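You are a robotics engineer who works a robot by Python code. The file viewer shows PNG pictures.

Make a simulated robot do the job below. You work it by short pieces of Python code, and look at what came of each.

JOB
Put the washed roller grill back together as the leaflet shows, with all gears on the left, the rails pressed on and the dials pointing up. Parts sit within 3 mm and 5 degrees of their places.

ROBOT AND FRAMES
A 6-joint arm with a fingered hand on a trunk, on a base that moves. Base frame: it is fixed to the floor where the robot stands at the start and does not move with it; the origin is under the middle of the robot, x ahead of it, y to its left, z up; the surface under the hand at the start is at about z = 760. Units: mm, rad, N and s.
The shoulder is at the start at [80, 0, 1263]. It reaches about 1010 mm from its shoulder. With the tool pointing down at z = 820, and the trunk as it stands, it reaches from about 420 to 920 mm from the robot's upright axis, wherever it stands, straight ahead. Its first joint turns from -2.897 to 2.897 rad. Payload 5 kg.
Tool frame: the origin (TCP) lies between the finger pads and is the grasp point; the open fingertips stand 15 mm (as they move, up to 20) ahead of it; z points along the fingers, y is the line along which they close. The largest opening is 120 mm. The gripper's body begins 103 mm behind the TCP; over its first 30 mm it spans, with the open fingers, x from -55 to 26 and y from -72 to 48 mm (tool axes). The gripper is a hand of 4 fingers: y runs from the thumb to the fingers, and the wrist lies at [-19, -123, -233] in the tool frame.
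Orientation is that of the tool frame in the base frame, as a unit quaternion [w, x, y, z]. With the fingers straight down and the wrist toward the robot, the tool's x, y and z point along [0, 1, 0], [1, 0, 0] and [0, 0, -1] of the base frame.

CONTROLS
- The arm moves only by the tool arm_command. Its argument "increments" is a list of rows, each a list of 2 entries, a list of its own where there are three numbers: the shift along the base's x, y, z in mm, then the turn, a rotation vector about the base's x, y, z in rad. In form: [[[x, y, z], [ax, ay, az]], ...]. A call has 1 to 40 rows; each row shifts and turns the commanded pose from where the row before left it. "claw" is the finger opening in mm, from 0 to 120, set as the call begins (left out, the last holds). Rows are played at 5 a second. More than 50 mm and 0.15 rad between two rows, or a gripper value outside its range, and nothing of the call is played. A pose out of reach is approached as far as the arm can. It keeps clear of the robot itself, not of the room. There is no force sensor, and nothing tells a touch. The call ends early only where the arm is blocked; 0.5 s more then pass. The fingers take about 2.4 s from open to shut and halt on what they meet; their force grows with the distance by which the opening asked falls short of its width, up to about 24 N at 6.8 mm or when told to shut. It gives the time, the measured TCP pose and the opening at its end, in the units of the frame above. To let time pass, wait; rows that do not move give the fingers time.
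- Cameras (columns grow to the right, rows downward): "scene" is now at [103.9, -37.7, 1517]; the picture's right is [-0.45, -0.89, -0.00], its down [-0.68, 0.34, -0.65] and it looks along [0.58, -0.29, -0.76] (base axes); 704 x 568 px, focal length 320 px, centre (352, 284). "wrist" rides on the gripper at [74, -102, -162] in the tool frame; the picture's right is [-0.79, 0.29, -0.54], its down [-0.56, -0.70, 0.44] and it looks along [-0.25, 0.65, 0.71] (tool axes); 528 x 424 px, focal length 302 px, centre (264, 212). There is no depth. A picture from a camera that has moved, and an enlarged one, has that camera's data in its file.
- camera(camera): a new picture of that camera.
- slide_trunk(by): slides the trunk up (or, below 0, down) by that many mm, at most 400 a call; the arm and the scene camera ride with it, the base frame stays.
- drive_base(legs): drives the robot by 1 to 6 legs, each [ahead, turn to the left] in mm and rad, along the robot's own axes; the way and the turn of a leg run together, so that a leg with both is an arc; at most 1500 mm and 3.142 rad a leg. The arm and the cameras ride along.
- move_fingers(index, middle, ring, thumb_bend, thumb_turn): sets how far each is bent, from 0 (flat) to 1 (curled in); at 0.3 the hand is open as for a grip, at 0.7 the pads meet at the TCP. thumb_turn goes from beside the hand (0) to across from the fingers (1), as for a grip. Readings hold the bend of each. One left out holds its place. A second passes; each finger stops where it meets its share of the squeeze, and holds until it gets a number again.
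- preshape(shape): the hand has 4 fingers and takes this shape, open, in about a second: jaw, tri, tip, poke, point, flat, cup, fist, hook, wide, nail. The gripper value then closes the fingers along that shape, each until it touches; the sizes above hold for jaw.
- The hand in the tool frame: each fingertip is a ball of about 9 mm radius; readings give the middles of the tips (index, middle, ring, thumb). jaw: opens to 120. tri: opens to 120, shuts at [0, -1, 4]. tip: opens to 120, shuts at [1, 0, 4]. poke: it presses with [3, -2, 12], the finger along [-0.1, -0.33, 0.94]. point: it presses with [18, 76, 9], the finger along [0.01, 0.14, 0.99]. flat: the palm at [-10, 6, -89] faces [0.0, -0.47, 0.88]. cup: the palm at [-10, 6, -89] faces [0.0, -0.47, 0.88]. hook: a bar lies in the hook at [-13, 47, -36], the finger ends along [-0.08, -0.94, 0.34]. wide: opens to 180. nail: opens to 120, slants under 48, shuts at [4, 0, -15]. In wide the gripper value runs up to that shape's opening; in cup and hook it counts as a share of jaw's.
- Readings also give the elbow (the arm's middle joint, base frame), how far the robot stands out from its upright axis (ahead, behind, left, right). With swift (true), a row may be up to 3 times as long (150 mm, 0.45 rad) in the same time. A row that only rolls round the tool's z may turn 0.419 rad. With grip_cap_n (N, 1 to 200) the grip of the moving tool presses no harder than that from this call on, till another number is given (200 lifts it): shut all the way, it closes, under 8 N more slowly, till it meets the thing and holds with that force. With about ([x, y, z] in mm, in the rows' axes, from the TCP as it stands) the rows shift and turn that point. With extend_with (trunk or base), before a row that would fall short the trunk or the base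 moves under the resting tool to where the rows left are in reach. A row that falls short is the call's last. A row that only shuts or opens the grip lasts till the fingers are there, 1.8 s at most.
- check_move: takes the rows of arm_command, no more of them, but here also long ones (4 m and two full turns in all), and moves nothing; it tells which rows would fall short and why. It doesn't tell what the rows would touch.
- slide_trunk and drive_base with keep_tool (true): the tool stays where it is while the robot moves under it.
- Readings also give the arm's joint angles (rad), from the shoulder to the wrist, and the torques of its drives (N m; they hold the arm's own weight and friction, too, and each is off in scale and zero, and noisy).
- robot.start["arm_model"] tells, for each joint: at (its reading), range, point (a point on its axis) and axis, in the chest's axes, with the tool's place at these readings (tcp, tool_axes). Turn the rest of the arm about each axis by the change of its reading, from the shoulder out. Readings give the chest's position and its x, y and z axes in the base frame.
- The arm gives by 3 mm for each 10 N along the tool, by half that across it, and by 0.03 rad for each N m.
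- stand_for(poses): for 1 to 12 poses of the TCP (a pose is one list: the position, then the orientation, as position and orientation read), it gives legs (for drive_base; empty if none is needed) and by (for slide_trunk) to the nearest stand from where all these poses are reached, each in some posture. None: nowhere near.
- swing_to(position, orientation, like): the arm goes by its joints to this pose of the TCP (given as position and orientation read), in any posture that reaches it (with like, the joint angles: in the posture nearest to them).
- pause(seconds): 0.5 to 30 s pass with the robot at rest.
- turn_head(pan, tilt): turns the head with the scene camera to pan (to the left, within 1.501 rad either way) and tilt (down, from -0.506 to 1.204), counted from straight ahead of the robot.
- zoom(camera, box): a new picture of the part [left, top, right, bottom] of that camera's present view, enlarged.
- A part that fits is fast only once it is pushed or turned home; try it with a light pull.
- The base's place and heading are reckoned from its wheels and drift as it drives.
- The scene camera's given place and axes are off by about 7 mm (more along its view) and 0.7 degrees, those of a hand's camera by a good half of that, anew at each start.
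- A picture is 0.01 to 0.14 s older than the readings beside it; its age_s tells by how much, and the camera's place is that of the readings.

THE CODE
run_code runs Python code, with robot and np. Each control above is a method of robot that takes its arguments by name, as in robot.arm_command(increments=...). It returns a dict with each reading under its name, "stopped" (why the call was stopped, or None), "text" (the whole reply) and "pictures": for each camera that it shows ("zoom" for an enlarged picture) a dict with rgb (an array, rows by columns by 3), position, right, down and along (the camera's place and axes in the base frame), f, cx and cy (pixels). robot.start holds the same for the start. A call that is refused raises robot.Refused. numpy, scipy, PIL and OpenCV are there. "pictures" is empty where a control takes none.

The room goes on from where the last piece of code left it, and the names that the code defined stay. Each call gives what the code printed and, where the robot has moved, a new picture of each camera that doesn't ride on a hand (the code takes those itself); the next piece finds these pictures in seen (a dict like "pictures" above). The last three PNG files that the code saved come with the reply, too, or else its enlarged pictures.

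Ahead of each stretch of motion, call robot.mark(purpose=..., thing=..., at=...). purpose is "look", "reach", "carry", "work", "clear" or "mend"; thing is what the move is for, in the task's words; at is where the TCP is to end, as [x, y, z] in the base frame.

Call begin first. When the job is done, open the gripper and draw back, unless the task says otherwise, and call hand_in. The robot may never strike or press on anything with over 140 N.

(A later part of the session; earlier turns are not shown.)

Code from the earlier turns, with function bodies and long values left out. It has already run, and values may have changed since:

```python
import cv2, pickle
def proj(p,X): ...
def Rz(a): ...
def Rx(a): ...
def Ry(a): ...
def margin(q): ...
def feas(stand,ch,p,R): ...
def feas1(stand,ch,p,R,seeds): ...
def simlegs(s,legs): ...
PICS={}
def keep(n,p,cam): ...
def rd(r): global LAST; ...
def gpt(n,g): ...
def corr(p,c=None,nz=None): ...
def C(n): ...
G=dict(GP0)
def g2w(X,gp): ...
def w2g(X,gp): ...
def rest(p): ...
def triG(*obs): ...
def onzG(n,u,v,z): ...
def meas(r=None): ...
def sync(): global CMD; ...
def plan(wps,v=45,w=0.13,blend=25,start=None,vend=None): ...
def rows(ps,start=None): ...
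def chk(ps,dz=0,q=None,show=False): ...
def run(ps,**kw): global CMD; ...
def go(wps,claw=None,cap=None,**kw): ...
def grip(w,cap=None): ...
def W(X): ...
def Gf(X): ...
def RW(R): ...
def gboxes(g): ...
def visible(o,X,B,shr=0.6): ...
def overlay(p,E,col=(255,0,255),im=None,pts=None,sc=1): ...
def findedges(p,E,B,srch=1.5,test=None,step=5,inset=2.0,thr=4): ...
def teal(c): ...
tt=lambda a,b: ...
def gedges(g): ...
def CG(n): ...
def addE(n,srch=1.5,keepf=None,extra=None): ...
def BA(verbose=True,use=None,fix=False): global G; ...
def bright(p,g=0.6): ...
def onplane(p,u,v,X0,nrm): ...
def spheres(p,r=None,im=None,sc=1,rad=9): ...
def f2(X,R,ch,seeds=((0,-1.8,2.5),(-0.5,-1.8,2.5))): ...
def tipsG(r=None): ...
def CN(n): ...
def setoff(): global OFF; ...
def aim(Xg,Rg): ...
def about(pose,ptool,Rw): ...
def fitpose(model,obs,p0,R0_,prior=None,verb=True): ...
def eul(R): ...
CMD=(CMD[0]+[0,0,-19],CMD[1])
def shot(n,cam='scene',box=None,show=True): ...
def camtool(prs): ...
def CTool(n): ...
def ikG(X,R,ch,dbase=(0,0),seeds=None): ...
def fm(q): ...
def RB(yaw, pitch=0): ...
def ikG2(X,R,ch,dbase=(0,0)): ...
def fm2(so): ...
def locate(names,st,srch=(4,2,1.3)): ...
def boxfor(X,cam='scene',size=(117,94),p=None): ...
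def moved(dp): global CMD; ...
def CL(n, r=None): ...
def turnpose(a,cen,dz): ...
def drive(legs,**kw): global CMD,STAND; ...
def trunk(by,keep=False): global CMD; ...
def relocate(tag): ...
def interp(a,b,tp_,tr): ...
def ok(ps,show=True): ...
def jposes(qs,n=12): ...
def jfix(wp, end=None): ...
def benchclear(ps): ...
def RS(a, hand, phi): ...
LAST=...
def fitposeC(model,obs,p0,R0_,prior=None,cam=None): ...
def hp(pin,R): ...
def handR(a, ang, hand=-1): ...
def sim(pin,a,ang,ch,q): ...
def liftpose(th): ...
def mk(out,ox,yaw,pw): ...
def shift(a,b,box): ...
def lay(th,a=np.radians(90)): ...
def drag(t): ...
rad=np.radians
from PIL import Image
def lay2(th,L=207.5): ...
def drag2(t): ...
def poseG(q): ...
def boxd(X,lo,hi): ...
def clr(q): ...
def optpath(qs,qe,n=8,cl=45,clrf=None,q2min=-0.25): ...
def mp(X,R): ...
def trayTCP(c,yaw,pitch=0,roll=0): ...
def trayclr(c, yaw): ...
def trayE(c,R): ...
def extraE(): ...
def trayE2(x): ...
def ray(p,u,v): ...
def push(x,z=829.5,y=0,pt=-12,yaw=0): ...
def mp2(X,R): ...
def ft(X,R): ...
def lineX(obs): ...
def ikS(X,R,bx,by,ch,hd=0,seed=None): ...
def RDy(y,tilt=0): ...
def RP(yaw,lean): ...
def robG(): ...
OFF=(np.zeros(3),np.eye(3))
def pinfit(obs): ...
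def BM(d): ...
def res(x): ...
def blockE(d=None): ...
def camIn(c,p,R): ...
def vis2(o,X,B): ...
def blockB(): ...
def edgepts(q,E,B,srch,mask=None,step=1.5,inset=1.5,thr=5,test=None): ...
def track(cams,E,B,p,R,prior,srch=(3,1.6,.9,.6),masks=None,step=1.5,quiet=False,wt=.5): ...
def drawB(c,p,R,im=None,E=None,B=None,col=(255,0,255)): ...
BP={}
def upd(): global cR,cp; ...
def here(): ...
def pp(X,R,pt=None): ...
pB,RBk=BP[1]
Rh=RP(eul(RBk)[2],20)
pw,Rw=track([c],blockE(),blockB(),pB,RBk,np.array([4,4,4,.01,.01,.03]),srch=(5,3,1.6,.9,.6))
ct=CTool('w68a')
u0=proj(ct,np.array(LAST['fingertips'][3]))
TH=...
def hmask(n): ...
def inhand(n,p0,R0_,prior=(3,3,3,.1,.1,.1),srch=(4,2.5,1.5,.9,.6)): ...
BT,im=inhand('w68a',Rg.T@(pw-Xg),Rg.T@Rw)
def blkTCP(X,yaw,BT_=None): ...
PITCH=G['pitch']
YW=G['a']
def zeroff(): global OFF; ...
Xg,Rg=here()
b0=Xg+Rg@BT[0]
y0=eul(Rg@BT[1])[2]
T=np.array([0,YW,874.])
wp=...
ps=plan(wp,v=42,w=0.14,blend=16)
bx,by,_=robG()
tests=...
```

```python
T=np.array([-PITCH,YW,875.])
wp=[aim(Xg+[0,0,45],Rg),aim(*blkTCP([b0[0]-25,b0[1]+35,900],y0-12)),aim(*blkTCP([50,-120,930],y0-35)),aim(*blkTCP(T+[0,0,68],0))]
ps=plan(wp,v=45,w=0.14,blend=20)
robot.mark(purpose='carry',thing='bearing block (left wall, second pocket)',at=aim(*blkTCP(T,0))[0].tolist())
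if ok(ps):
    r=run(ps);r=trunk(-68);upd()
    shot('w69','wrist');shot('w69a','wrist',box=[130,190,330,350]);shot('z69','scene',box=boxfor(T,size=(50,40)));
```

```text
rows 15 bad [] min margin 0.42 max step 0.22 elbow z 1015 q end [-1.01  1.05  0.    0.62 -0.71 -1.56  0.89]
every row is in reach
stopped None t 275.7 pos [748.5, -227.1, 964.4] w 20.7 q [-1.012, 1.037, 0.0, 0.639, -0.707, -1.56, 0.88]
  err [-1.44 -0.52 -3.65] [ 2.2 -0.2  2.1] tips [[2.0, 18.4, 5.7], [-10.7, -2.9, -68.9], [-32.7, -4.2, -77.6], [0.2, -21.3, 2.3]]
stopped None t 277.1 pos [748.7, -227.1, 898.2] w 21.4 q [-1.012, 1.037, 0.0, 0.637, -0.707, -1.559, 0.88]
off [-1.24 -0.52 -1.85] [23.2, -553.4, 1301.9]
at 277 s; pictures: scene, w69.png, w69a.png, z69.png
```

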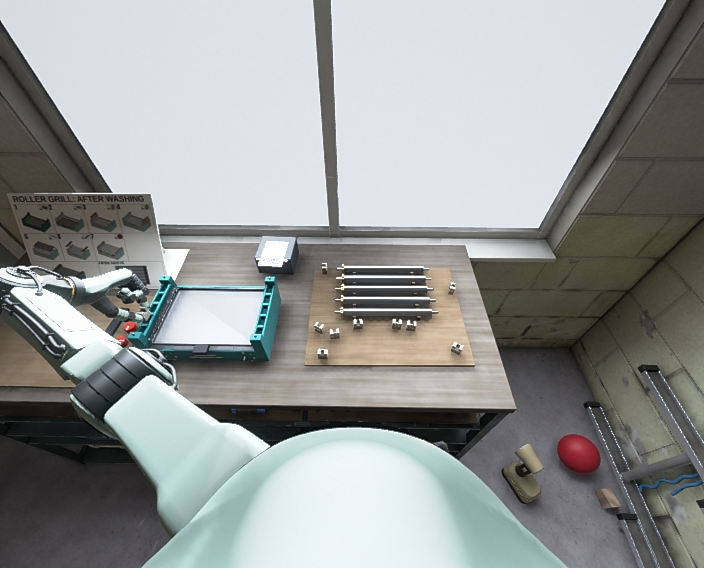

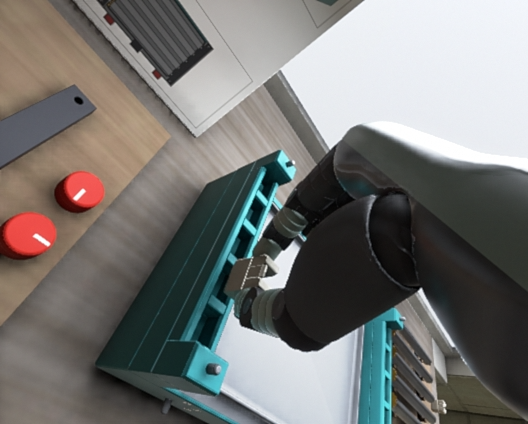

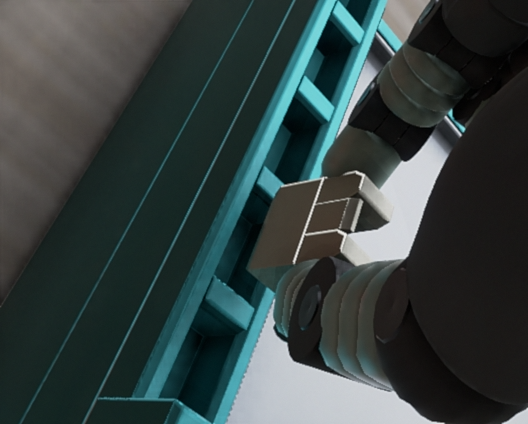

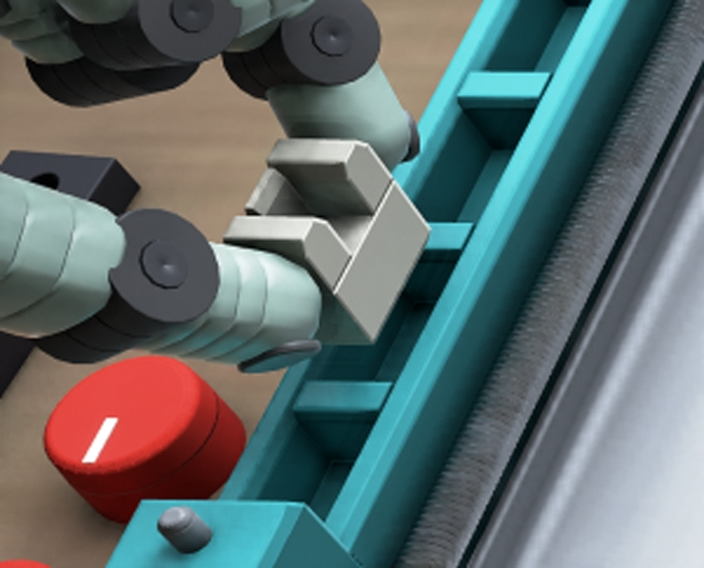

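```python
GB=[(np.array(lo)+.6,np.array(hi)-.6) for lo,hi in gboxes(G)];GE=gedges(G)
PLACED=[]
def hull(c,X,grow=3):
    m=np.zeros(c['rgb'].shape[:2],np.uint8);u=proj(c,X)
    if np.isfinite(u).all() and abs(u).max()<1e5 and ((X-c['position'])@c['along']>10).all():
        cv2.fillConvexPoly(m,cv2.convexHull(np.round(u).astype(np.int32)),1)
    return cv2.dilate(m,np.ones((2*grow+1,)*2,np.uint8))>0
BC=np.array([[x,y,z] for x in(-14,14) for y in(-8,8) for z in(-1,31)],float)
def notteal(c):
    a=c['rgb'].astype(float);t=((a[...,1]-a[...,0])>0.28*a[...,1]+2).astype(np.uint8);k=max(3,int(1.2*c['f']/np.linalg.norm(c['position']-[0,0,860])))
    return ~(cv2.dilate(t,np.ones((2*k+1,)*2,np.uint8))>0)
def regrill(cams,names,prior,objs,srch=(4,2.5,1.5,.9,.6),quiet=False):
    ms=[]
    for c,n in zip(cams,names):
        m=notteal(c)
        for X in objs: m|=hull(c,X)
        if PICS[n]['cam']=='wrist': m|=hmask(n)
        ms.append(m)
    ctr=np.array([0,0,860.]);E=GE-ctr;B=[(lo-ctr,hi-ctr) for lo,hi in GB]
    p,R=track(cams,E,B,ctr,np.eye(3),np.array(prior),srch=srch,masks=ms,step=3,quiet=quiet);p=p-R@ctr
    return [camIn(c,p,R) for c in cams],(p,R)
def objsNow(pb,Rb): return [BC@Rb.T+pb]+[BC+p for p in PLACED]
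def relm(wn,sn,show=True):
    global BT
    Xg,Rg=here();BT,_=inhand(wn[-1],*BT,prior=(2,2,2,.06,.06,.06));pb,Rb=Xg+Rg@BT[0],Rg@BT[1];print('  by arm',np.round(pb,1),np.round(eul(Rb),1))
    cw,dw=regrill([CL(n) for n in wn],wn,(3,3,3,.008,.008,.008),objsNow(pb,Rb))
    p1,R1=(pb-dw[0])@dw[1],dw[1].T@Rb;print('  wrist ',np.round(p1,1),np.round(eul(R1),1))
    cs,ds=regrill([CG(n) for n in sn],sn,(1.5,1.5,1.5,.002,.002,.002),objsNow(pb,Rb),srch=(2,1.2,.7))
    for c in cw+cs:c['_c']={}
    p2,R2=track([cw[-1],cs[-1]],blockE(),blockB(),p1,R1,np.array([2,2,2,.03,.03,.03]),srch=(2,1.3,.9,.6),masks=[hmask(wn[-1]),None])
    if show:
        a=drawB(cw[-1],p2,R2);a=drawB(cw[-1],np.zeros(3),np.eye(3),a,GE,GB,(255,200,0));b=drawB(cs[-1],p2,R2);b=drawB(cs[-1],np.zeros(3),np.eye(3),b,GE,GB,(255,200,0))
        Image.fromarray(np.hstack([cv2.resize(a,(707,568)),b])).save('ov.png')
    return p2,R2
pb,Rb=relm(['w69','w69a'],['z69'])
```

```text
by arm [-37.6 151.1 873.1] [1.5 0.9 1.2]
  track [ -2.    1.  861.4] [-0.1  0.1  0. ] n [242, 180] med [0.23, 0.2] sd [0.3 0.2 0.2 0.1 0.1 0.1]
  wrist  [-35.4 150.1 871.9] [1.6 0.9 1.1]
  track [  0.7  -0.1 860.3] [-0.  0. -0.] n [146] med [0.2] sd [0.6 0.7 1.  0.1 0.1 0.1]
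  track [-35.4 150.1 871.9] [1.9 1.5 0.8] n [78, 118] med [0.14, 0.11] sd [0.1 0.1 0.1 0.3 0.3 0.3]
at 277 s; pictures: ov.png
```

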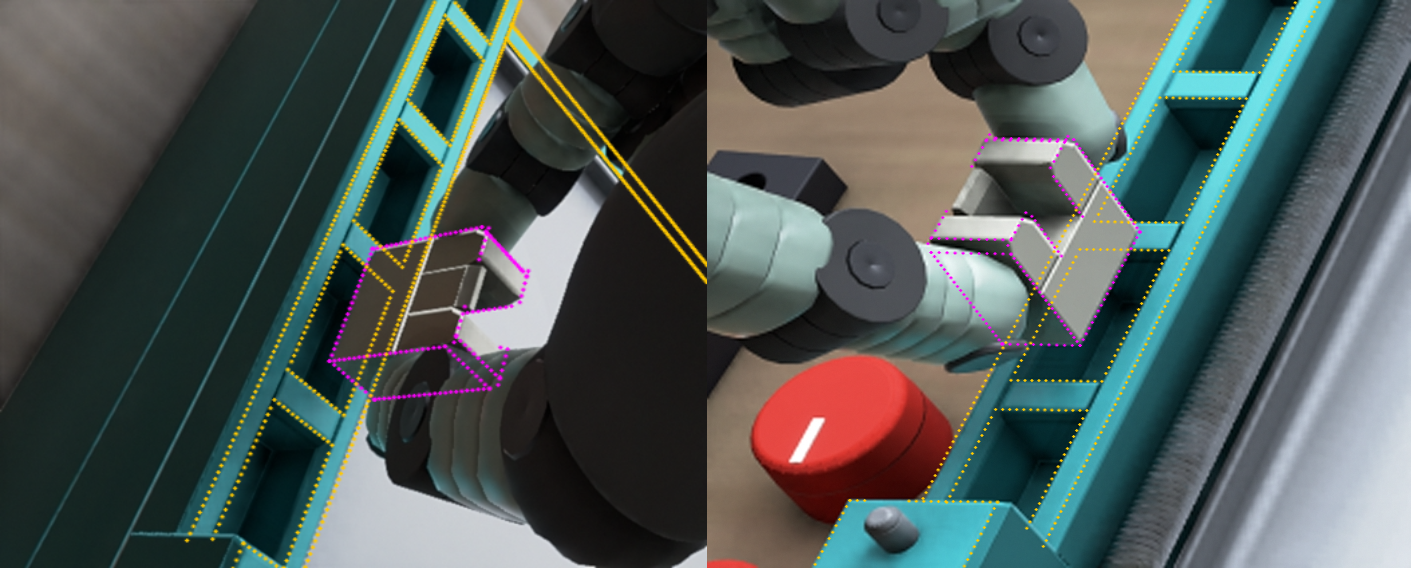

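```python
def corrected(pb,Rb,T,RT_,base=None):
    base=CMD if base is None else base;Wr=RW(np.eye(3));dR=Wr@(RT_@Rb.T)@Wr.T
    Xg,Rg=here();c=base[0]+base[1]@BT[0]
    return (c+Wr@(np.array(T,float)-pb)+dR@(base[0]-c),dR@base[1])
T=np.array([-PITCH,YW,856.])
robot.mark(purpose='carry',thing='bearing block (into the pocket)',at=corrected(pb,Rb,T,np.eye(3))[0].tolist())
r=go([corrected(pb,Rb,T+[0,0,12],np.eye(3)),corrected(pb,Rb,T,np.eye(3))],v=5,w=0.03,blend=2)
shot('w70','wrist',show=False);shot('w70a','wrist',box=[130,190,330,350],show=False);shot('z70','scene',box=boxfor(T+[0,0,15],size=(50,40)),show=False)
pb,Rb=relm(['w70','w70a'],['z70'])
```

```text
rows 6 bad [] min margin 0.42 max step 0.06 elbow z 1134 q end [-1.03  1.1   0.    0.46 -0.75 -1.5   0.97]
stopped None t 278.7 pos [747.7, -225.3, 880.9] w 21.5 q [-1.028, 1.073, 0.0, 0.492, -0.754, -1.503, 0.962]
  err [-1.53 -0.11 -3.21] [ 1.5 -1.2  2.8] tips [[2.0, 18.4, 5.7], [-10.7, -2.9, -68.9], [-32.7, -4.2, -77.6], [0.2, -21.3, 2.3]]
  by arm [-36.7 148.5 858.1] [-8.3 -5.2  4.2]
  track [ -2.    1.8 858.9] [ 0.4 -0.2 -0.1] n [172, 117] med [0.22, 0.26] sd [0.5 0.3 0.2 0.1 0.1 0.1]
  wrist  [-34.8 146.6 858.2] [-8.8 -5.   4.3]
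  track [  0.7  -0.1 860.1] [-0.  0. -0.] n [107] med [0.18] sd [0.6 0.7 0.9 0.1 0.1 0.1]
  track [-34.3 146.1 857.7] [-9.1 -6.3  5.3] n [55, 68] med [0.08, 0.34] sd [0.2 0.1 0.1 0.4 0.4 0.5]
at 279 s; pictures: scene, ov.png
```

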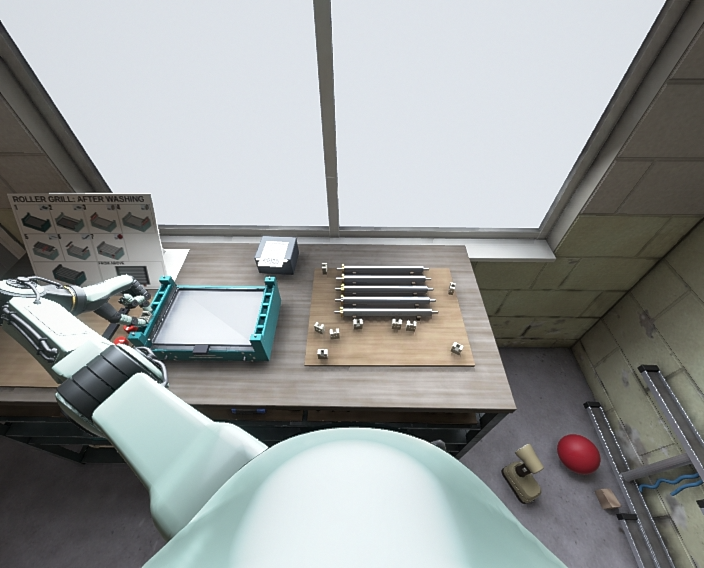

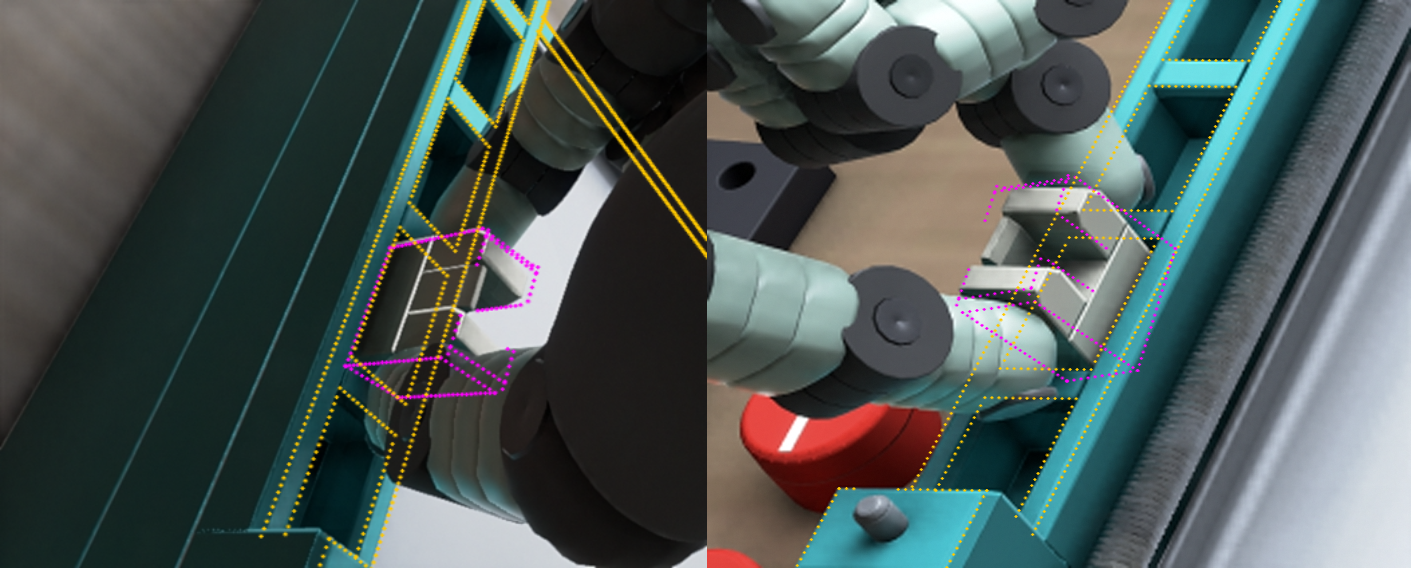

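```python
robot.mark(purpose='clear',thing='bearing block',at=(CMD[0]+[0,0,45]).tolist())
r=grip(34)
shot('w71a','wrist',box=[130,190,330,350],show=False);shot('z71','scene',box=boxfor(T+[0,0,15],size=(50,40)),show=False)
Image.fromarray(np.hstack([cv2.resize(bright(PICS['w71a']),(707,568)),PICS['z71']['rgb']])).save('ov.png')
```

```text
stopped None t 280.2 pos [747.6, -225.4, 880.9] w 37.0 q [-1.028, 1.073, 0.0, 0.494, -0.752, -1.504, 0.962]
  err [-1.63 -0.21 -3.21] [ 1.5 -1.2  2.8] tips [[1.6, 27.0, 3.9], [-10.9, -5.0, -59.2], [-32.3, -7.5, -65.8], [-0.4, -27.2, 2.9]]
at 280 s; pictures: scene, ov.png
```

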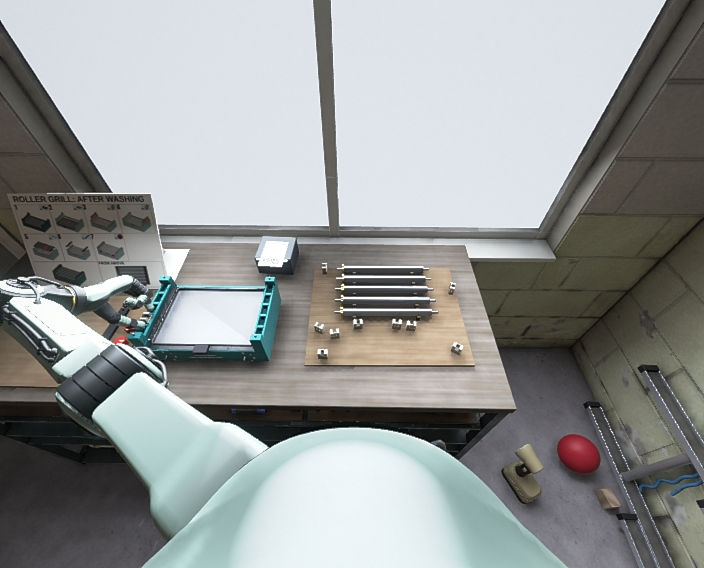

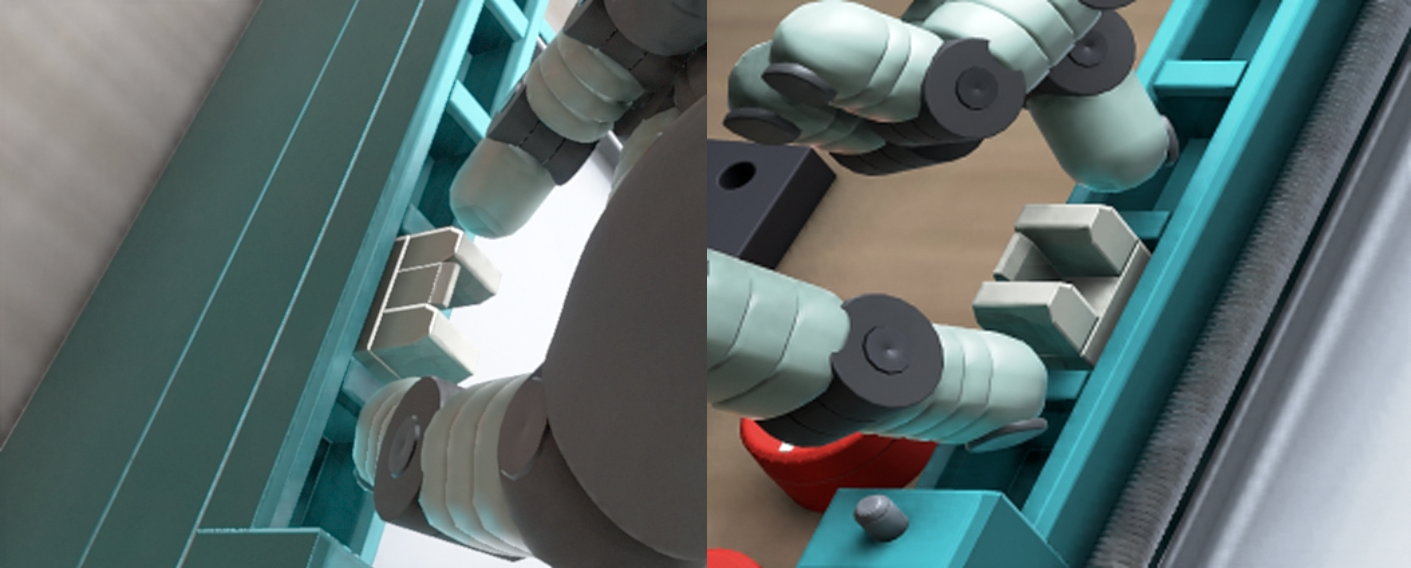

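```python
def clipE(zmin):
    o=[]
    for A,B_ in blockE():
        if max(A[2],B_[2])<=zmin+2: continue
        A=A.copy();B_=B_.copy();A[2]=max(A[2],zmin);B_[2]=max(B_[2],zmin);o.append((A,B_))
    return np.array(o)
def seated(tag,T,yaw,z0=849.7,zmin=17,held=False):
    wn=[tag+'w',tag+'wa'];sn=[tag+'s'];shot(wn[0],'wrist',show=False);shot(wn[1],'wrist',box=[130,190,330,350],show=False);shot(sn[0],'scene',box=boxfor([T[0],T[1],870],size=(50,40)),show=False)
    p0=np.array([T[0],T[1],z0]);R0_=Rz(rad(yaw));ob=objsNow(p0,R0_)
    cw,dw=regrill([CL(n) for n in wn],wn,(3,3,3,.006,.006,.006),ob,quiet=True);cs,ds=regrill([CG(n) for n in sn],sn,(1.5,1.5,1.5,.002,.002,.002),ob,srch=(2,1.2,.7),quiet=True)
    for c in cw+cs:c['_c']={}
    E=clipE(zmin);p2,R2=track([cw[-1],cs[-1]],E,blockB(),p0,R0_,np.array([1,1,2,.02,.02,.03]),srch=(2,1.3,.9,.6),masks=[hmask(wn[-1]),None])
    a=drawB(cw[-1],p2,R2,bright(cw[-1]),E);b=drawB(cs[-1],p2,R2,None,E)
    return p2,R2,np.hstack([cv2.resize(a,(707,568)),b])
p_,R_,im=seated('c1',T,0);Image.fromarray(im).save('ov.png');PLACED.append(np.array([T[0],T[1],849.7]))
def approach(i,side,lean,claw=32,zh=30,over=None):
    global Rh,pB,RBk
    upd();zeroff();pB,RBk=BP[i];Rh=RP((eul(RBk)[2]+90*side+180)%360-180,lean);pin=pB+[0,0,23.5];Xg,Rg=here()
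    e=pin+[0,0,zh];m=np.r_[e[:2]+(Xg[:2]-e[:2])*min(.45,70/np.linalg.norm(Xg[:2]-e[:2])),e[2]+62]
    R1=interp((Xg,Rg),(e,Rh),0,.85)[1]
    wp=[aim(Xg+[0,0,42],Rg)]+([] if over is None else over)+[aim(np.r_[m[:2],max(m[2],905)],R1),pp(e+[0,0,18],Rh),pp(e,Rh)]
    ps=plan(wp,v=48,w=0.145,blend=18)
    X=np.array([Gf(p) for p,R in ps]);cl=boxd(X[2:],(-104,-164,700),(104,164,887)).min();print('TCP clear of grill',round(cl));assert cl>16
    robot.mark(purpose='reach',thing='bearing block',at=W(pin).tolist());assert ok(ps,False)
    r=run(ps,claw=float(claw));assert not r['stopped']
def lookblock(tag):
    global pw,Rw
    shot(tag+'a','wrist',box=[130,210,310,355],show=False);c=CL(tag+'a')
    pw,Rw=track([c],blockE(),blockB(),pB,RBk,np.array([4,4,4,.01,.01,.03]),srch=(5,3,1.6,.9,.6),masks=[hmask(tag+'a')]);print('  vs scene',np.round(pw-pB,1))
    return drawB(c,pw,Rw)
approach(4,1,20);im=lookblock('k4');Image.fromarray(im).save('blk.png')
```

```text
track [-35.6 150.5 849.6] [-0.4 -0.3  0.8] n [52, 65] med [0.09, 0.16] sd [0.2 0.3 0.1 0.7 0.5 0.4]
TCP clear of grill 22
rows 14 bad [] min margin 0.12 max step 0.28 elbow z 896 q end [-0.43  0.03  0.    2.13 -0.54 -1.64  0.16]
stopped None t 283.7 pos [546.5, -645.5, 824.8] w 31.3 q [-0.428, 0.03, 0.0, 2.122, -0.536, -1.635, 0.161]
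  err [-0.19 -1.63 -2.49] [2.9 2.4 3.7] tips [[1.5, 25.0, 5.0], [-12.5, -3.7, -56.2], [-32.4, -8.0, -65.5], [-0.2, -26.4, 2.6]]
  track [ -90.5 -308.1  771.4] [  0.2  -0.5 -91.7] n [129] med [0.06] sd [0.3 0.4 0.6 0.4 0.3 0.3]
  vs scene [-2.1  1.2  1.4]
at 284 s; pictures: scene, ov.png, blk.png
```

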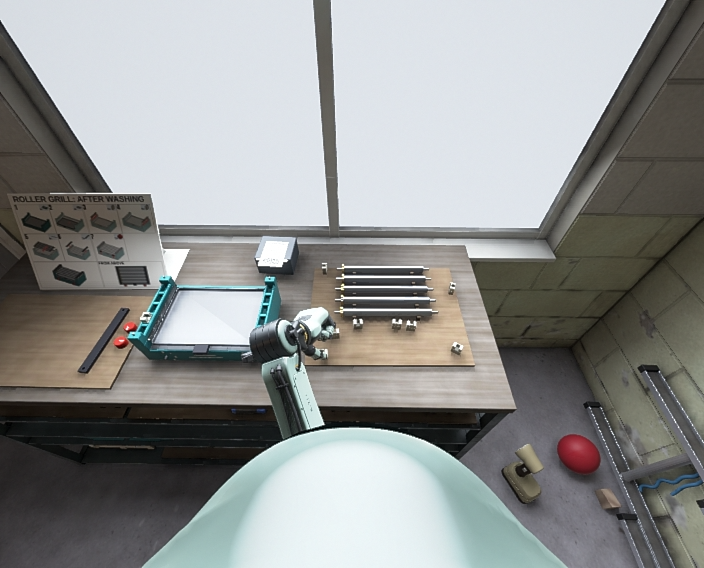

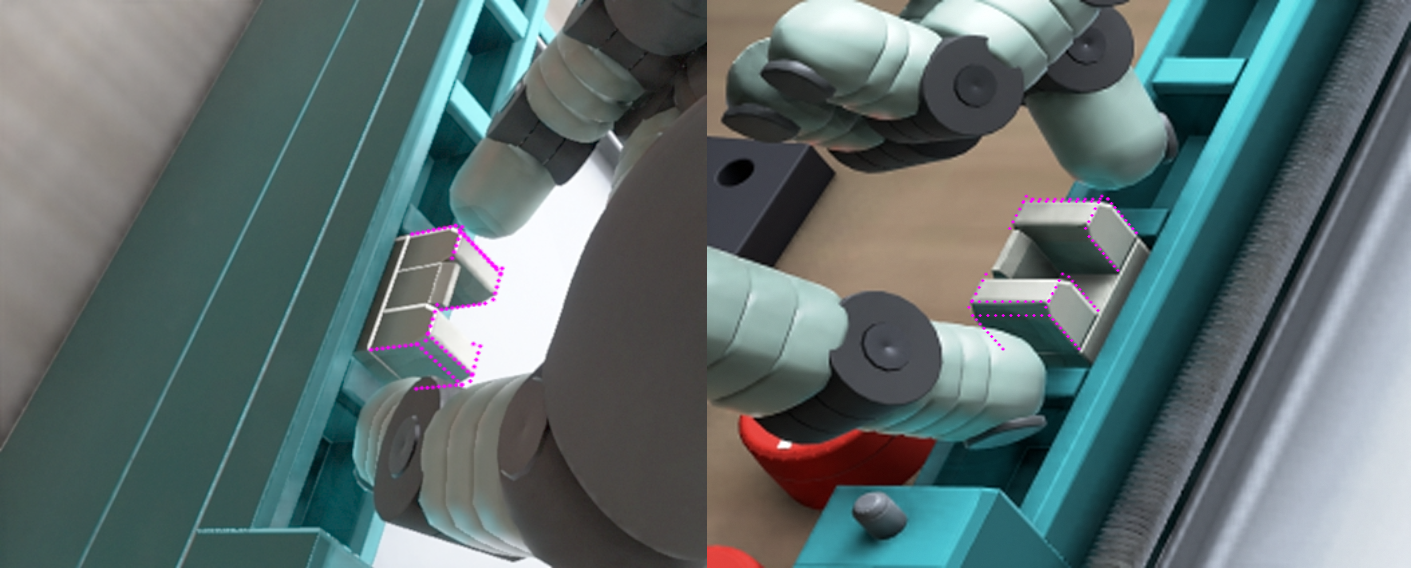

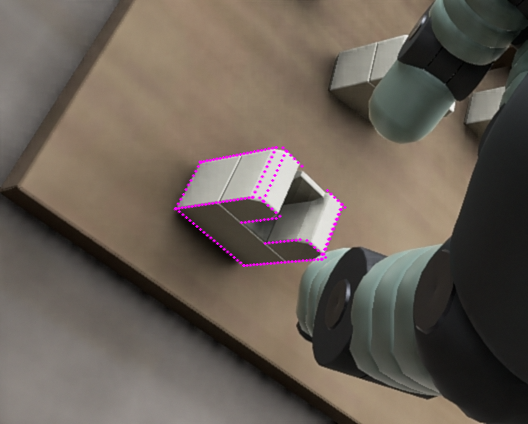

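```python
def pickblock(tag,zp=23.5):
    global OFF,BT
    setoff();OFF=(OFF[0]*[.6,.6,.8],np.eye(3));PT=np.array([0.7,-0.8,4.0]);pin=pw+[0,0,zp]
    r=go([pp(pin,Rh,PT)],v=13);assert not r['stopped']
    r=grip(0,cap=10);shot(tag+'b','wrist',box=[170,210,330,338],show=False)
    Xg,Rg=here();BT,im=inhand(tag+'b',Rg.T@(pw-Xg),Rg.T@Rw,prior=(3,3,3,.06,.06,.06))
    print('  block',np.round(Xg+Rg@BT[0],1),np.round(eul(Rg@BT[1]),1),'tips in block',np.round((np.array(LAST['fingertips'])[[0,3]]-BT[0])@BT[1],1).tolist());return im
im=pickblock('k4');Image.fromarray(im).save('blk.png');shot('z72','scene',box=boxfor(pw+[0,0,20],size=(50,40)));
```

```text
rows 4 bad [] min margin 0.38 max step 0.03 elbow z 895 q end [-0.44  0.    0.    2.08 -0.54 -1.58  0.21]
stopped None t 284.7 pos [546.3, -641.7, 798.6] w 31.3 q [-0.44, 0.0, 0.0, 2.07, -0.541, -1.573, 0.209]
  err [ 0.17 -0.28 -2.32] [2.9 2.4 3.7] tips [[1.5, 25.0, 5.0], [-12.5, -3.7, -56.2], [-32.4, -8.0, -65.5], [-0.2, -26.4, 2.6]]
stopped None t 286.4 pos [546.1, -641.7, 798.7] w 9.0 q [-0.44, 0.0, 0.0, 2.072, -0.541, -1.571, 0.209]
  err [-0.03 -0.28 -2.22] [2.9 2.4 3.7] tips [[3.2, 9.9, 5.4], [-13.1, -5.2, -60.6], [-32.6, -8.0, -70.4], [0.1, -16.1, 3.3]]
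  block [ -94.3 -306.2  772.9] [ -6.7   5.9 -91.2] tips in block [[-2.7, 12.0, 20.9], [-0.8, -14.2, 21.2]]
at 286 s; pictures: scene, blk.png, z72.png
```

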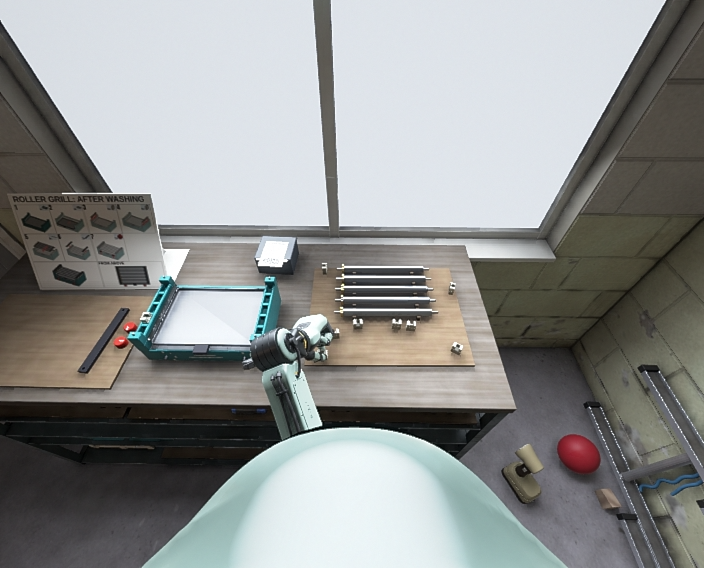

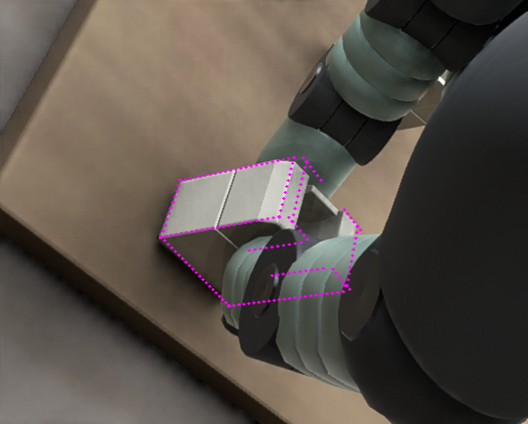

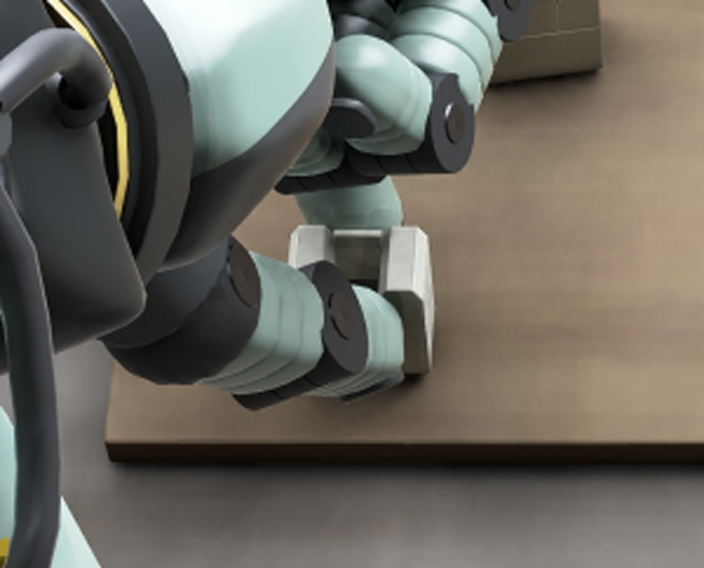

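```python
def score(cams,masks,p,R,E=None):
    E=blockE() if E is None else E;s=0
    for c,m in zip(cams,masks):
        M=edgepts(camIn(c,p,R),E,blockB(),.8,m);e=((proj(c,M[:,:3]@R.T+p)-M[:,3:5])*M[:,5:7]).sum(1)*M[:,7];s+=np.exp(-(e/.25)**2).sum()
    return s
def multi(cams,masks,p0,R0_,prior,E=None,amp=4,piv=(0,0,22)):
    E=blockE() if E is None else E;best=None;piv=np.array(piv,float)
    for c in cams:c['_c']={}
    for rx,ry in[(0,0),(amp,0),(-amp,0),(0,amp),(0,-amp),(2*amp,0),(-2*amp,0)]:
        R1=R0_@Rx(rad(rx))@Ry(rad(ry));p1=p0+R0_@piv-R1@piv
        p,R=track(cams,E,blockB(),p1,R1,np.array(prior),srch=(2.2,1.4,.9,.6),masks=masks,quiet=True);s=score(cams,masks,p,R,E)
        if best is None or s>best[0]:best=(s,p,R)
    print('  multi',np.round(best[1],1),np.round(eul(best[2]),1),'score',round(best[0]));return best[1:]
cs=CG('z72');cs['position']=cs['position']+(pw-pB);cw=CL('k4b')
p,R=multi([cw,cs],[hmask('k4b'),None],pw+[-1.5,0,0],Rw,(2,2,2,.05,.05,.05))
Image.fromarray(np.hstack([cv2.resize(drawB(cw,p,R),(707,568)),drawB(cs,p,R)])).save('ov.png')
```

```text
multi [ -93.  -307.9  771.4] [ -3.    0.5 -90.5] score 123
at 286 s; pictures: ov.png
```

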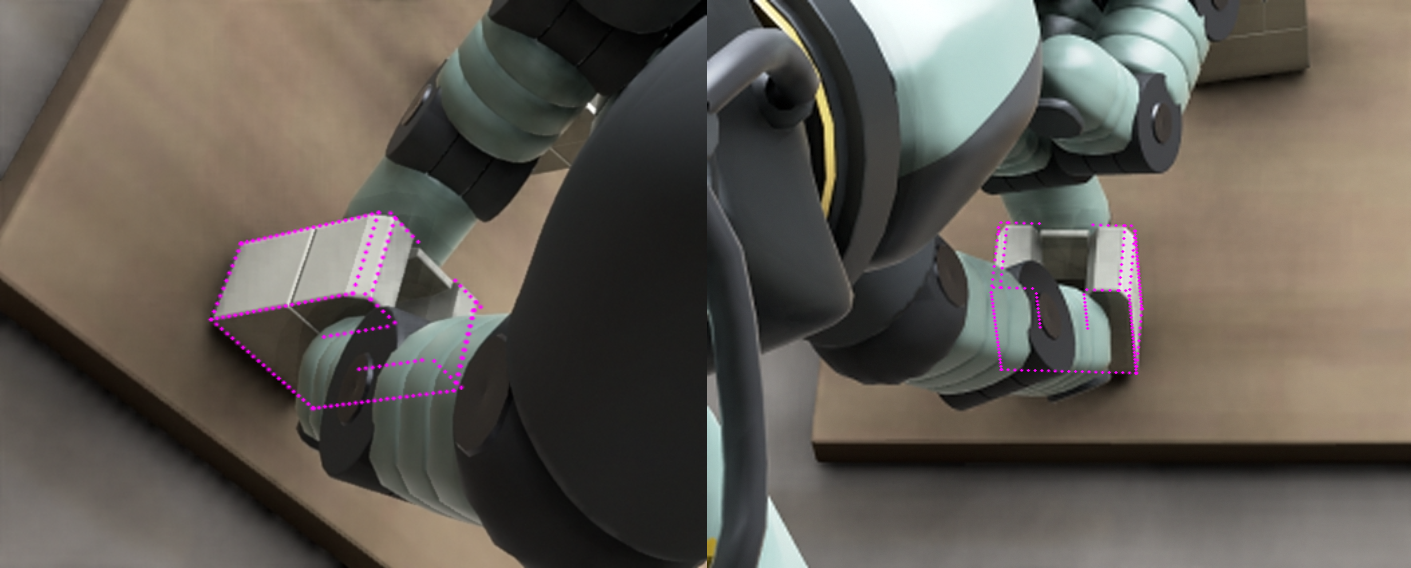

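```python
Xg,Rg=here();BT=(Rg.T@(p-Xg),Rg.T@R);print((np.array(LAST['fingertips'])[[0,3]]-BT[0])@BT[1])
def relm(tag,T,show=True):
    global BT
    wn=[tag+'w',tag+'wa'];sn=[tag+'s'];shot(wn[0],'wrist',show=False);shot(wn[1],'wrist',box=[130,190,330,350],show=False);shot(sn[0],'scene',box=boxfor([T[0],T[1],878],size=(50,40)),show=False)
    Xg,Rg=here();pb,Rb=Xg+Rg@BT[0],Rg@BT[1];print('  by arm',np.round(pb,1),np.round(eul(Rb),1))
    cw,dw=regrill([CL(n) for n in wn],wn,(3,3,3,.006,.006,.006),objsNow(pb,Rb))
    p1,R1=(pb-dw[0])@dw[1],dw[1].T@Rb;print('  wrist ',np.round(p1,1),np.round(eul(R1),1))
    cs,ds=regrill([CG(n) for n in sn],sn,(1.5,1.5,1.5,.002,.002,.002),objsNow(pb,Rb),srch=(2,1.2,.7))
    p2,R2=multi([cw[-1],cs[-1]],[hmask(wn[-1]),None],p1,R1,(2,2,2,.04,.04,.04),amp=2.5)
    BT=(Rg.T@(dw[1]@p2+dw[0]-Xg),Rg.T@dw[1]@R2)
    a=drawB(cw[-1],p2,R2,bright(cw[-1]));a=drawB(cw[-1],np.zeros(3),np.eye(3),a,GE,GB,(255,200,0));b=drawB(cs[-1],p2,R2);b=drawB(cs[-1],np.zeros(3),np.eye(3),b,GE,GB,(255,200,0))
    Image.fromarray(np.hstack([cv2.resize(a,(707,568)),b])).save('ov.png')
    return p2,R2
def carry(k,side,zh=874.):
    global T,YAWT
    upd();zeroff();Xg,Rg=here();b0=Xg+Rg@BT[0];y0=eul(Rg@BT[1])[2];YAWT=0 if side>0 else 180;T=np.array([k*PITCH,side*YW,zh]);dy=(YAWT-y0+180)%360-180
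    d=T[:2]-b0[:2];L=np.linalg.norm(d);u=d/L
    wp=[aim(Xg+[0,0,42],Rg)]
    if side>0:
        t=(-205-b0[1])/d[1];m=b0[:2]+d*max(t,.08)
        wp+=[aim(*blkTCP([m[0],m[1],908],y0+dy*.45)),aim(*blkTCP(np.r_[T[:2]-u*45,908],YAWT))]
    else: wp+=[aim(*blkTCP(np.r_[T[:2]-u*min(55,L*.5),908],y0+dy*.9))]
    wp+=[aim(*blkTCP(T+[0,0,24],YAWT)),aim(*blkTCP(T,YAWT))]
    ps=plan(wp,v=45,w=0.145,blend=14)
    X=np.array([Gf(p+R@BT[0]) for p,R in ps]);over=(abs(X[:,1]+YW)<32)&(np.linalg.norm(X[:,:2]-T[:2],axis=1)>6);print('lowest over right wall',X[over,2].min() if over.any() else None)
    assert not over.any() or X[over,2].min()>892
    robot.mark(purpose='carry',thing='bearing block (%s wall)'%('left' if side>0 else 'right'),at=aim(*blkTCP(T-[0,0,18],YAWT))[0].tolist());assert ok(ps,False)
    r=run(ps);assert not r['stopped']
carry(2,1);pb,Rb=relm('h4',T)
```

```text
[[ -2.48  11.98  21.71]
 [ -0.64 -14.17  23.47]]
lowest over right wall 907.2999999999998
rows 17 bad [] min margin 0.32 max step 0.21 elbow z 896 q end [-0.65  0.89  0.    0.93  0.37 -1.14 -1.05]
stopped None t 290.3 pos [847.4, -263.5, 901.8] w 6.5 q [-0.649, 0.885, 0.0, 0.937, 0.367, -1.147, -1.047]
  err [-1.76 -1.15  1.11] [-3.4  3.2 -0.5] tips [[3.2, 9.9, 5.4], [-12.4, -3.1, -69.3], [-32.9, -4.6, -77.8], [0.1, -16.1, 3.3]]
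  by arm [ 70.3 148.2 874.4] [-0.2  0.1 -0. ]
  track [ -2.9   1.5 860.7] [-0.3  0.1 -0. ] n [196, 113] med [0.17, 0.11] sd [0.3 0.2 0.5 0.2 0.2 0.1]
  wrist  [ 73.1 146.6 874.6] [ 0. -0. -0.]
  track [  0.9  -0.3 859.8] [-0.  0. -0.] n [81] med [0.18] sd [0.8 0.8 1.  0.1 0.1 0.1]
  multi [ 73.  146.5 873.2] [-1.5  2.2  1. ] score 72
at 290 s; pictures: scene, ov.png
```

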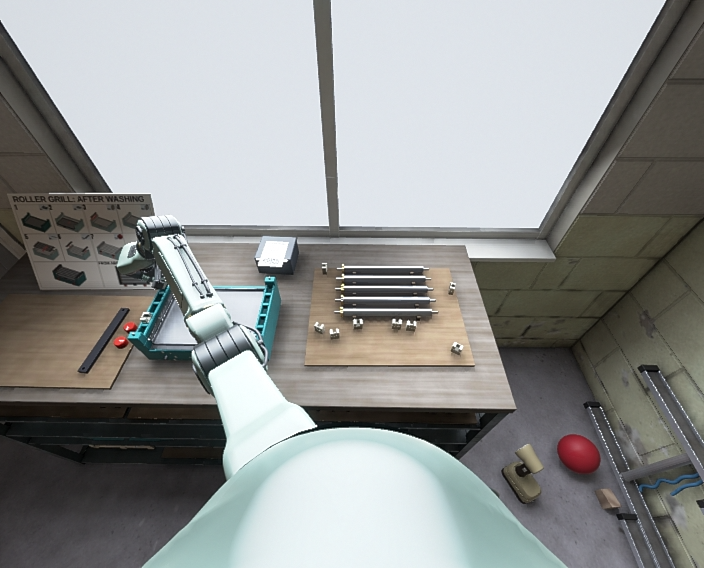

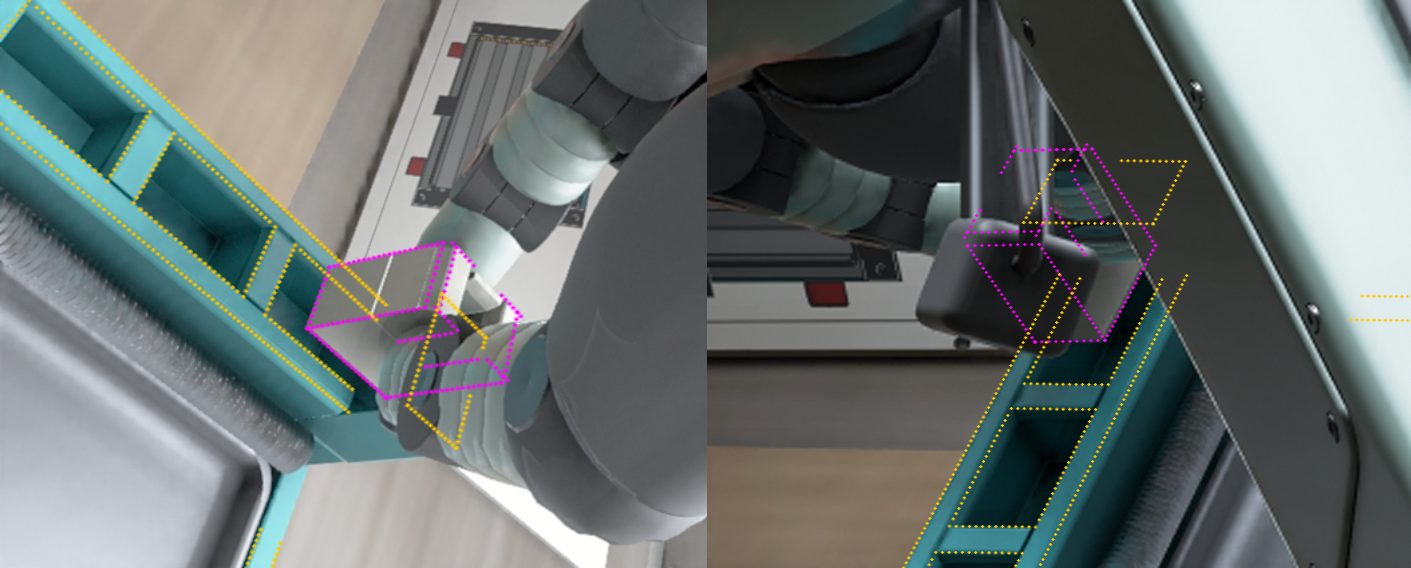

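```python
T[0]=71.5
r=go([corrected(pb,Rb,T*[1,1,0]+[0,0,867.5],np.eye(3))],v=4,w=0.03)
pb,Rb=relm('h4b',T)
```

```text
rows 4 bad [] min margin 0.88 max step 0.02 elbow z 1059 q end [-0.66  0.84  0.    0.99  0.35 -1.09 -1.04]
stopped None t 291.4 pos [847.7, -261.2, 891.8] w 6.6 q [-0.658, 0.838, 0.0, 0.984, 0.358, -1.091, -1.044]
  err [-0.03 -2.6  -3.16] [-0.7 -2.4  4.3] tips [[3.2, 9.9, 5.4], [-12.4, -3.1, -69.3], [-32.9, -4.6, -77.8], [1.4, -16.0, 2.9]]
  by arm [ 70.9 151.2 863.1] [-0.  -0.1  0.3]
  track [ -0.9   1.8 857.8] [-0.5 -0.3 -0.2] n [173, 109] med [0.16, 0.14] sd [0.4 0.2 0.5 0.2 0.2 0.1]
  wrist  [ 71.4 149.6 866.3] [0.5 0.2 0.4]
  track [  0.8  -0.4 859.9] [-0. -0. -0.] n [44] med [0.27] sd [0.8 0.8 1.  0.1 0.1 0.1]
  multi [ 72.2 150.1 866. ] [ 0.4 -2.6 -0.8] score 70
at 291 s; pictures: scene, ov.png
```

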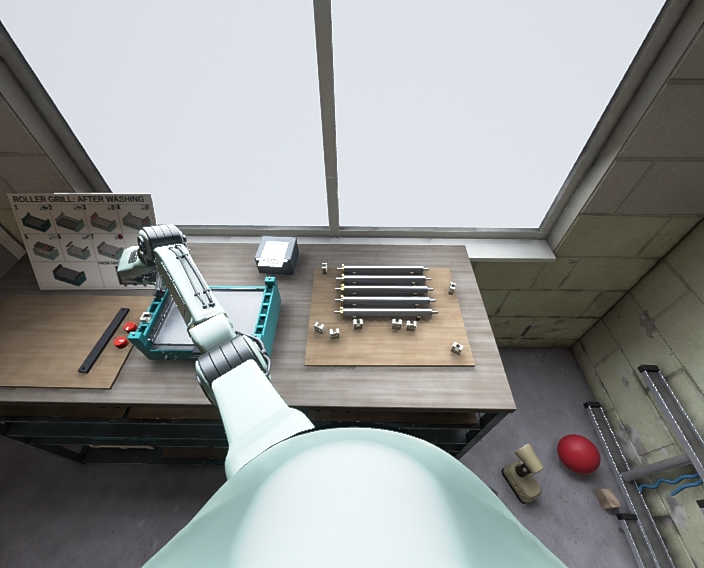

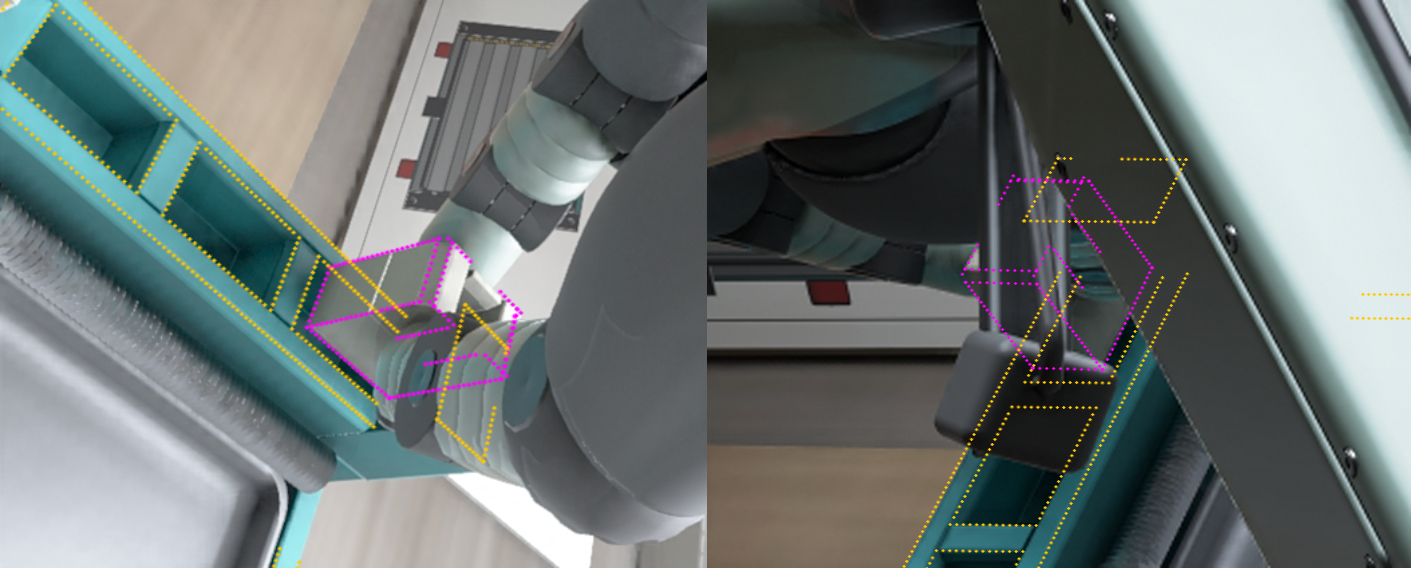

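```python
def slip(n0,n1):
    A=cv2.cvtColor(bright(PICS[n0]),cv2.COLOR_RGB2GRAY).astype(np.float32);B=cv2.cvtColor(bright(PICS[n1]),cv2.COLOR_RGB2GRAY).astype(np.float32)
    ct=CTool(n0);u=proj(ct,BT[0]+np.array([[sx*13,sy*7,z] for sx in(-1,1) for sy in(-1,1) for z in(14,30)])@BT[1].T);x0,y0=np.int32(u.min(0)-4);x1,y1=np.int32(u.max(0)+4)
    return np.hstack([cv2.resize(bright(PICS[n])[y0-50:y1+50,x0-70:x1+40],None,fx=2.2,fy=2.2,interpolation=cv2.INTER_CUBIC) for n in(n0,n1)])
r=go([(CMD[0]+RW(np.eye(3))@[-0.2,0.3,-10.5],CMD[1])],v=4)
shot('i4','wrist',box=[130,190,330,350],show=False);Image.fromarray(slip('h4bwa','i4')).save('ov.png')
```

```text
rows 5 bad [] min margin 0.92 max step 0.01 elbow z 1057 q end [-0.66  0.83  0.    0.97  0.36 -1.07 -1.05]
stopped None t 292.6 pos [848.2, -259.5, 883.1] w 6.6 q [-0.66, 0.834, 0.0, 0.963, 0.361, -1.068, -1.052]
  err [ 0.56 -1.25 -1.36] [-0.7 -2.4  4.3] tips [[3.2, 9.9, 5.4], [-12.4, -3.1, -69.3], [-32.9, -4.6, -77.8], [1.4, -16.0, 2.9]]
at 293 s; pictures: scene, ov.png
```

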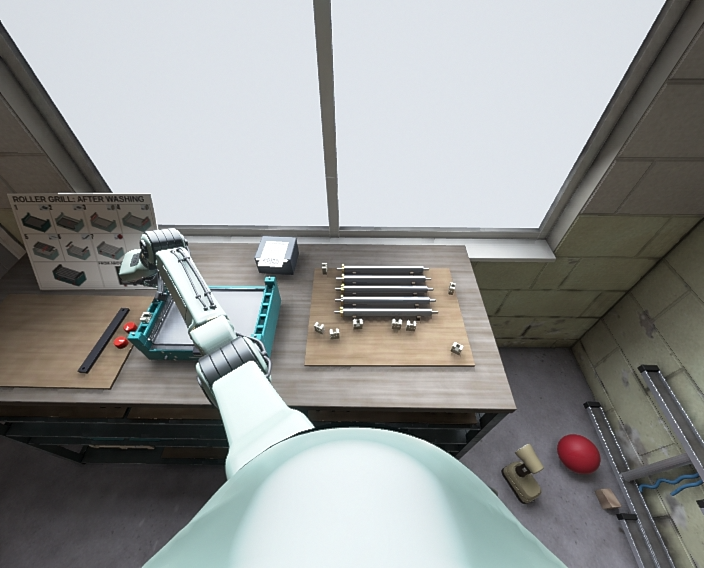

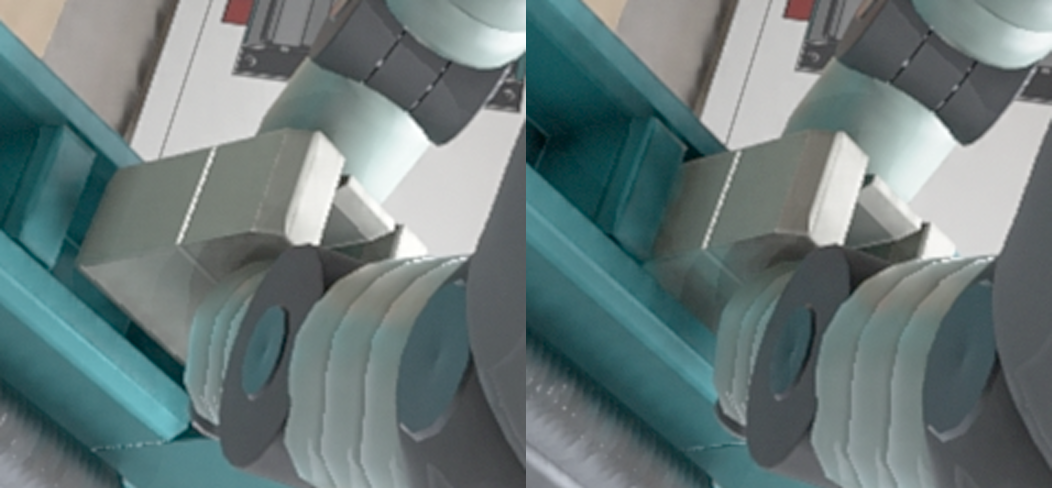

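```python
robot.mark(purpose='clear',thing='bearing block',at=(CMD[0]+[0,0,42]).tolist())
r=grip(28);p_,R_,im=seated('c4',T,0);Image.fromarray(im).save('ov.png');PLACED.append(np.array([T[0],T[1],849.7]))
shot('r73L','scene',box=boxfor([90,-375,790],size=(56,45)));shot('r73R','scene',box=boxfor([90,-590,790],size=(56,45)));
```

```text
stopped None t 294.2 pos [848.1, -259.3, 882.9] w 29.7 q [-0.66, 0.834, 0.0, 0.963, 0.361, -1.068, -1.052]
  err [ 0.46 -1.05 -1.56] [-0.7 -2.4  4.3] tips [[1.4, 24.2, 4.5], [-10.8, -4.5, -56.1], [-33.1, -9.0, -66.0], [0.2, -24.7, 3.2]]
  track [ 71.6 150.4 849.2] [ 0.2  1.3 -0.3] n [29, 26] med [0.51, 0.22] sd [0.7 0.6 0.6 0.8 0.7 0.9]
at 294 s; pictures: scene, ov.png, r73L.png, r73R.png
```

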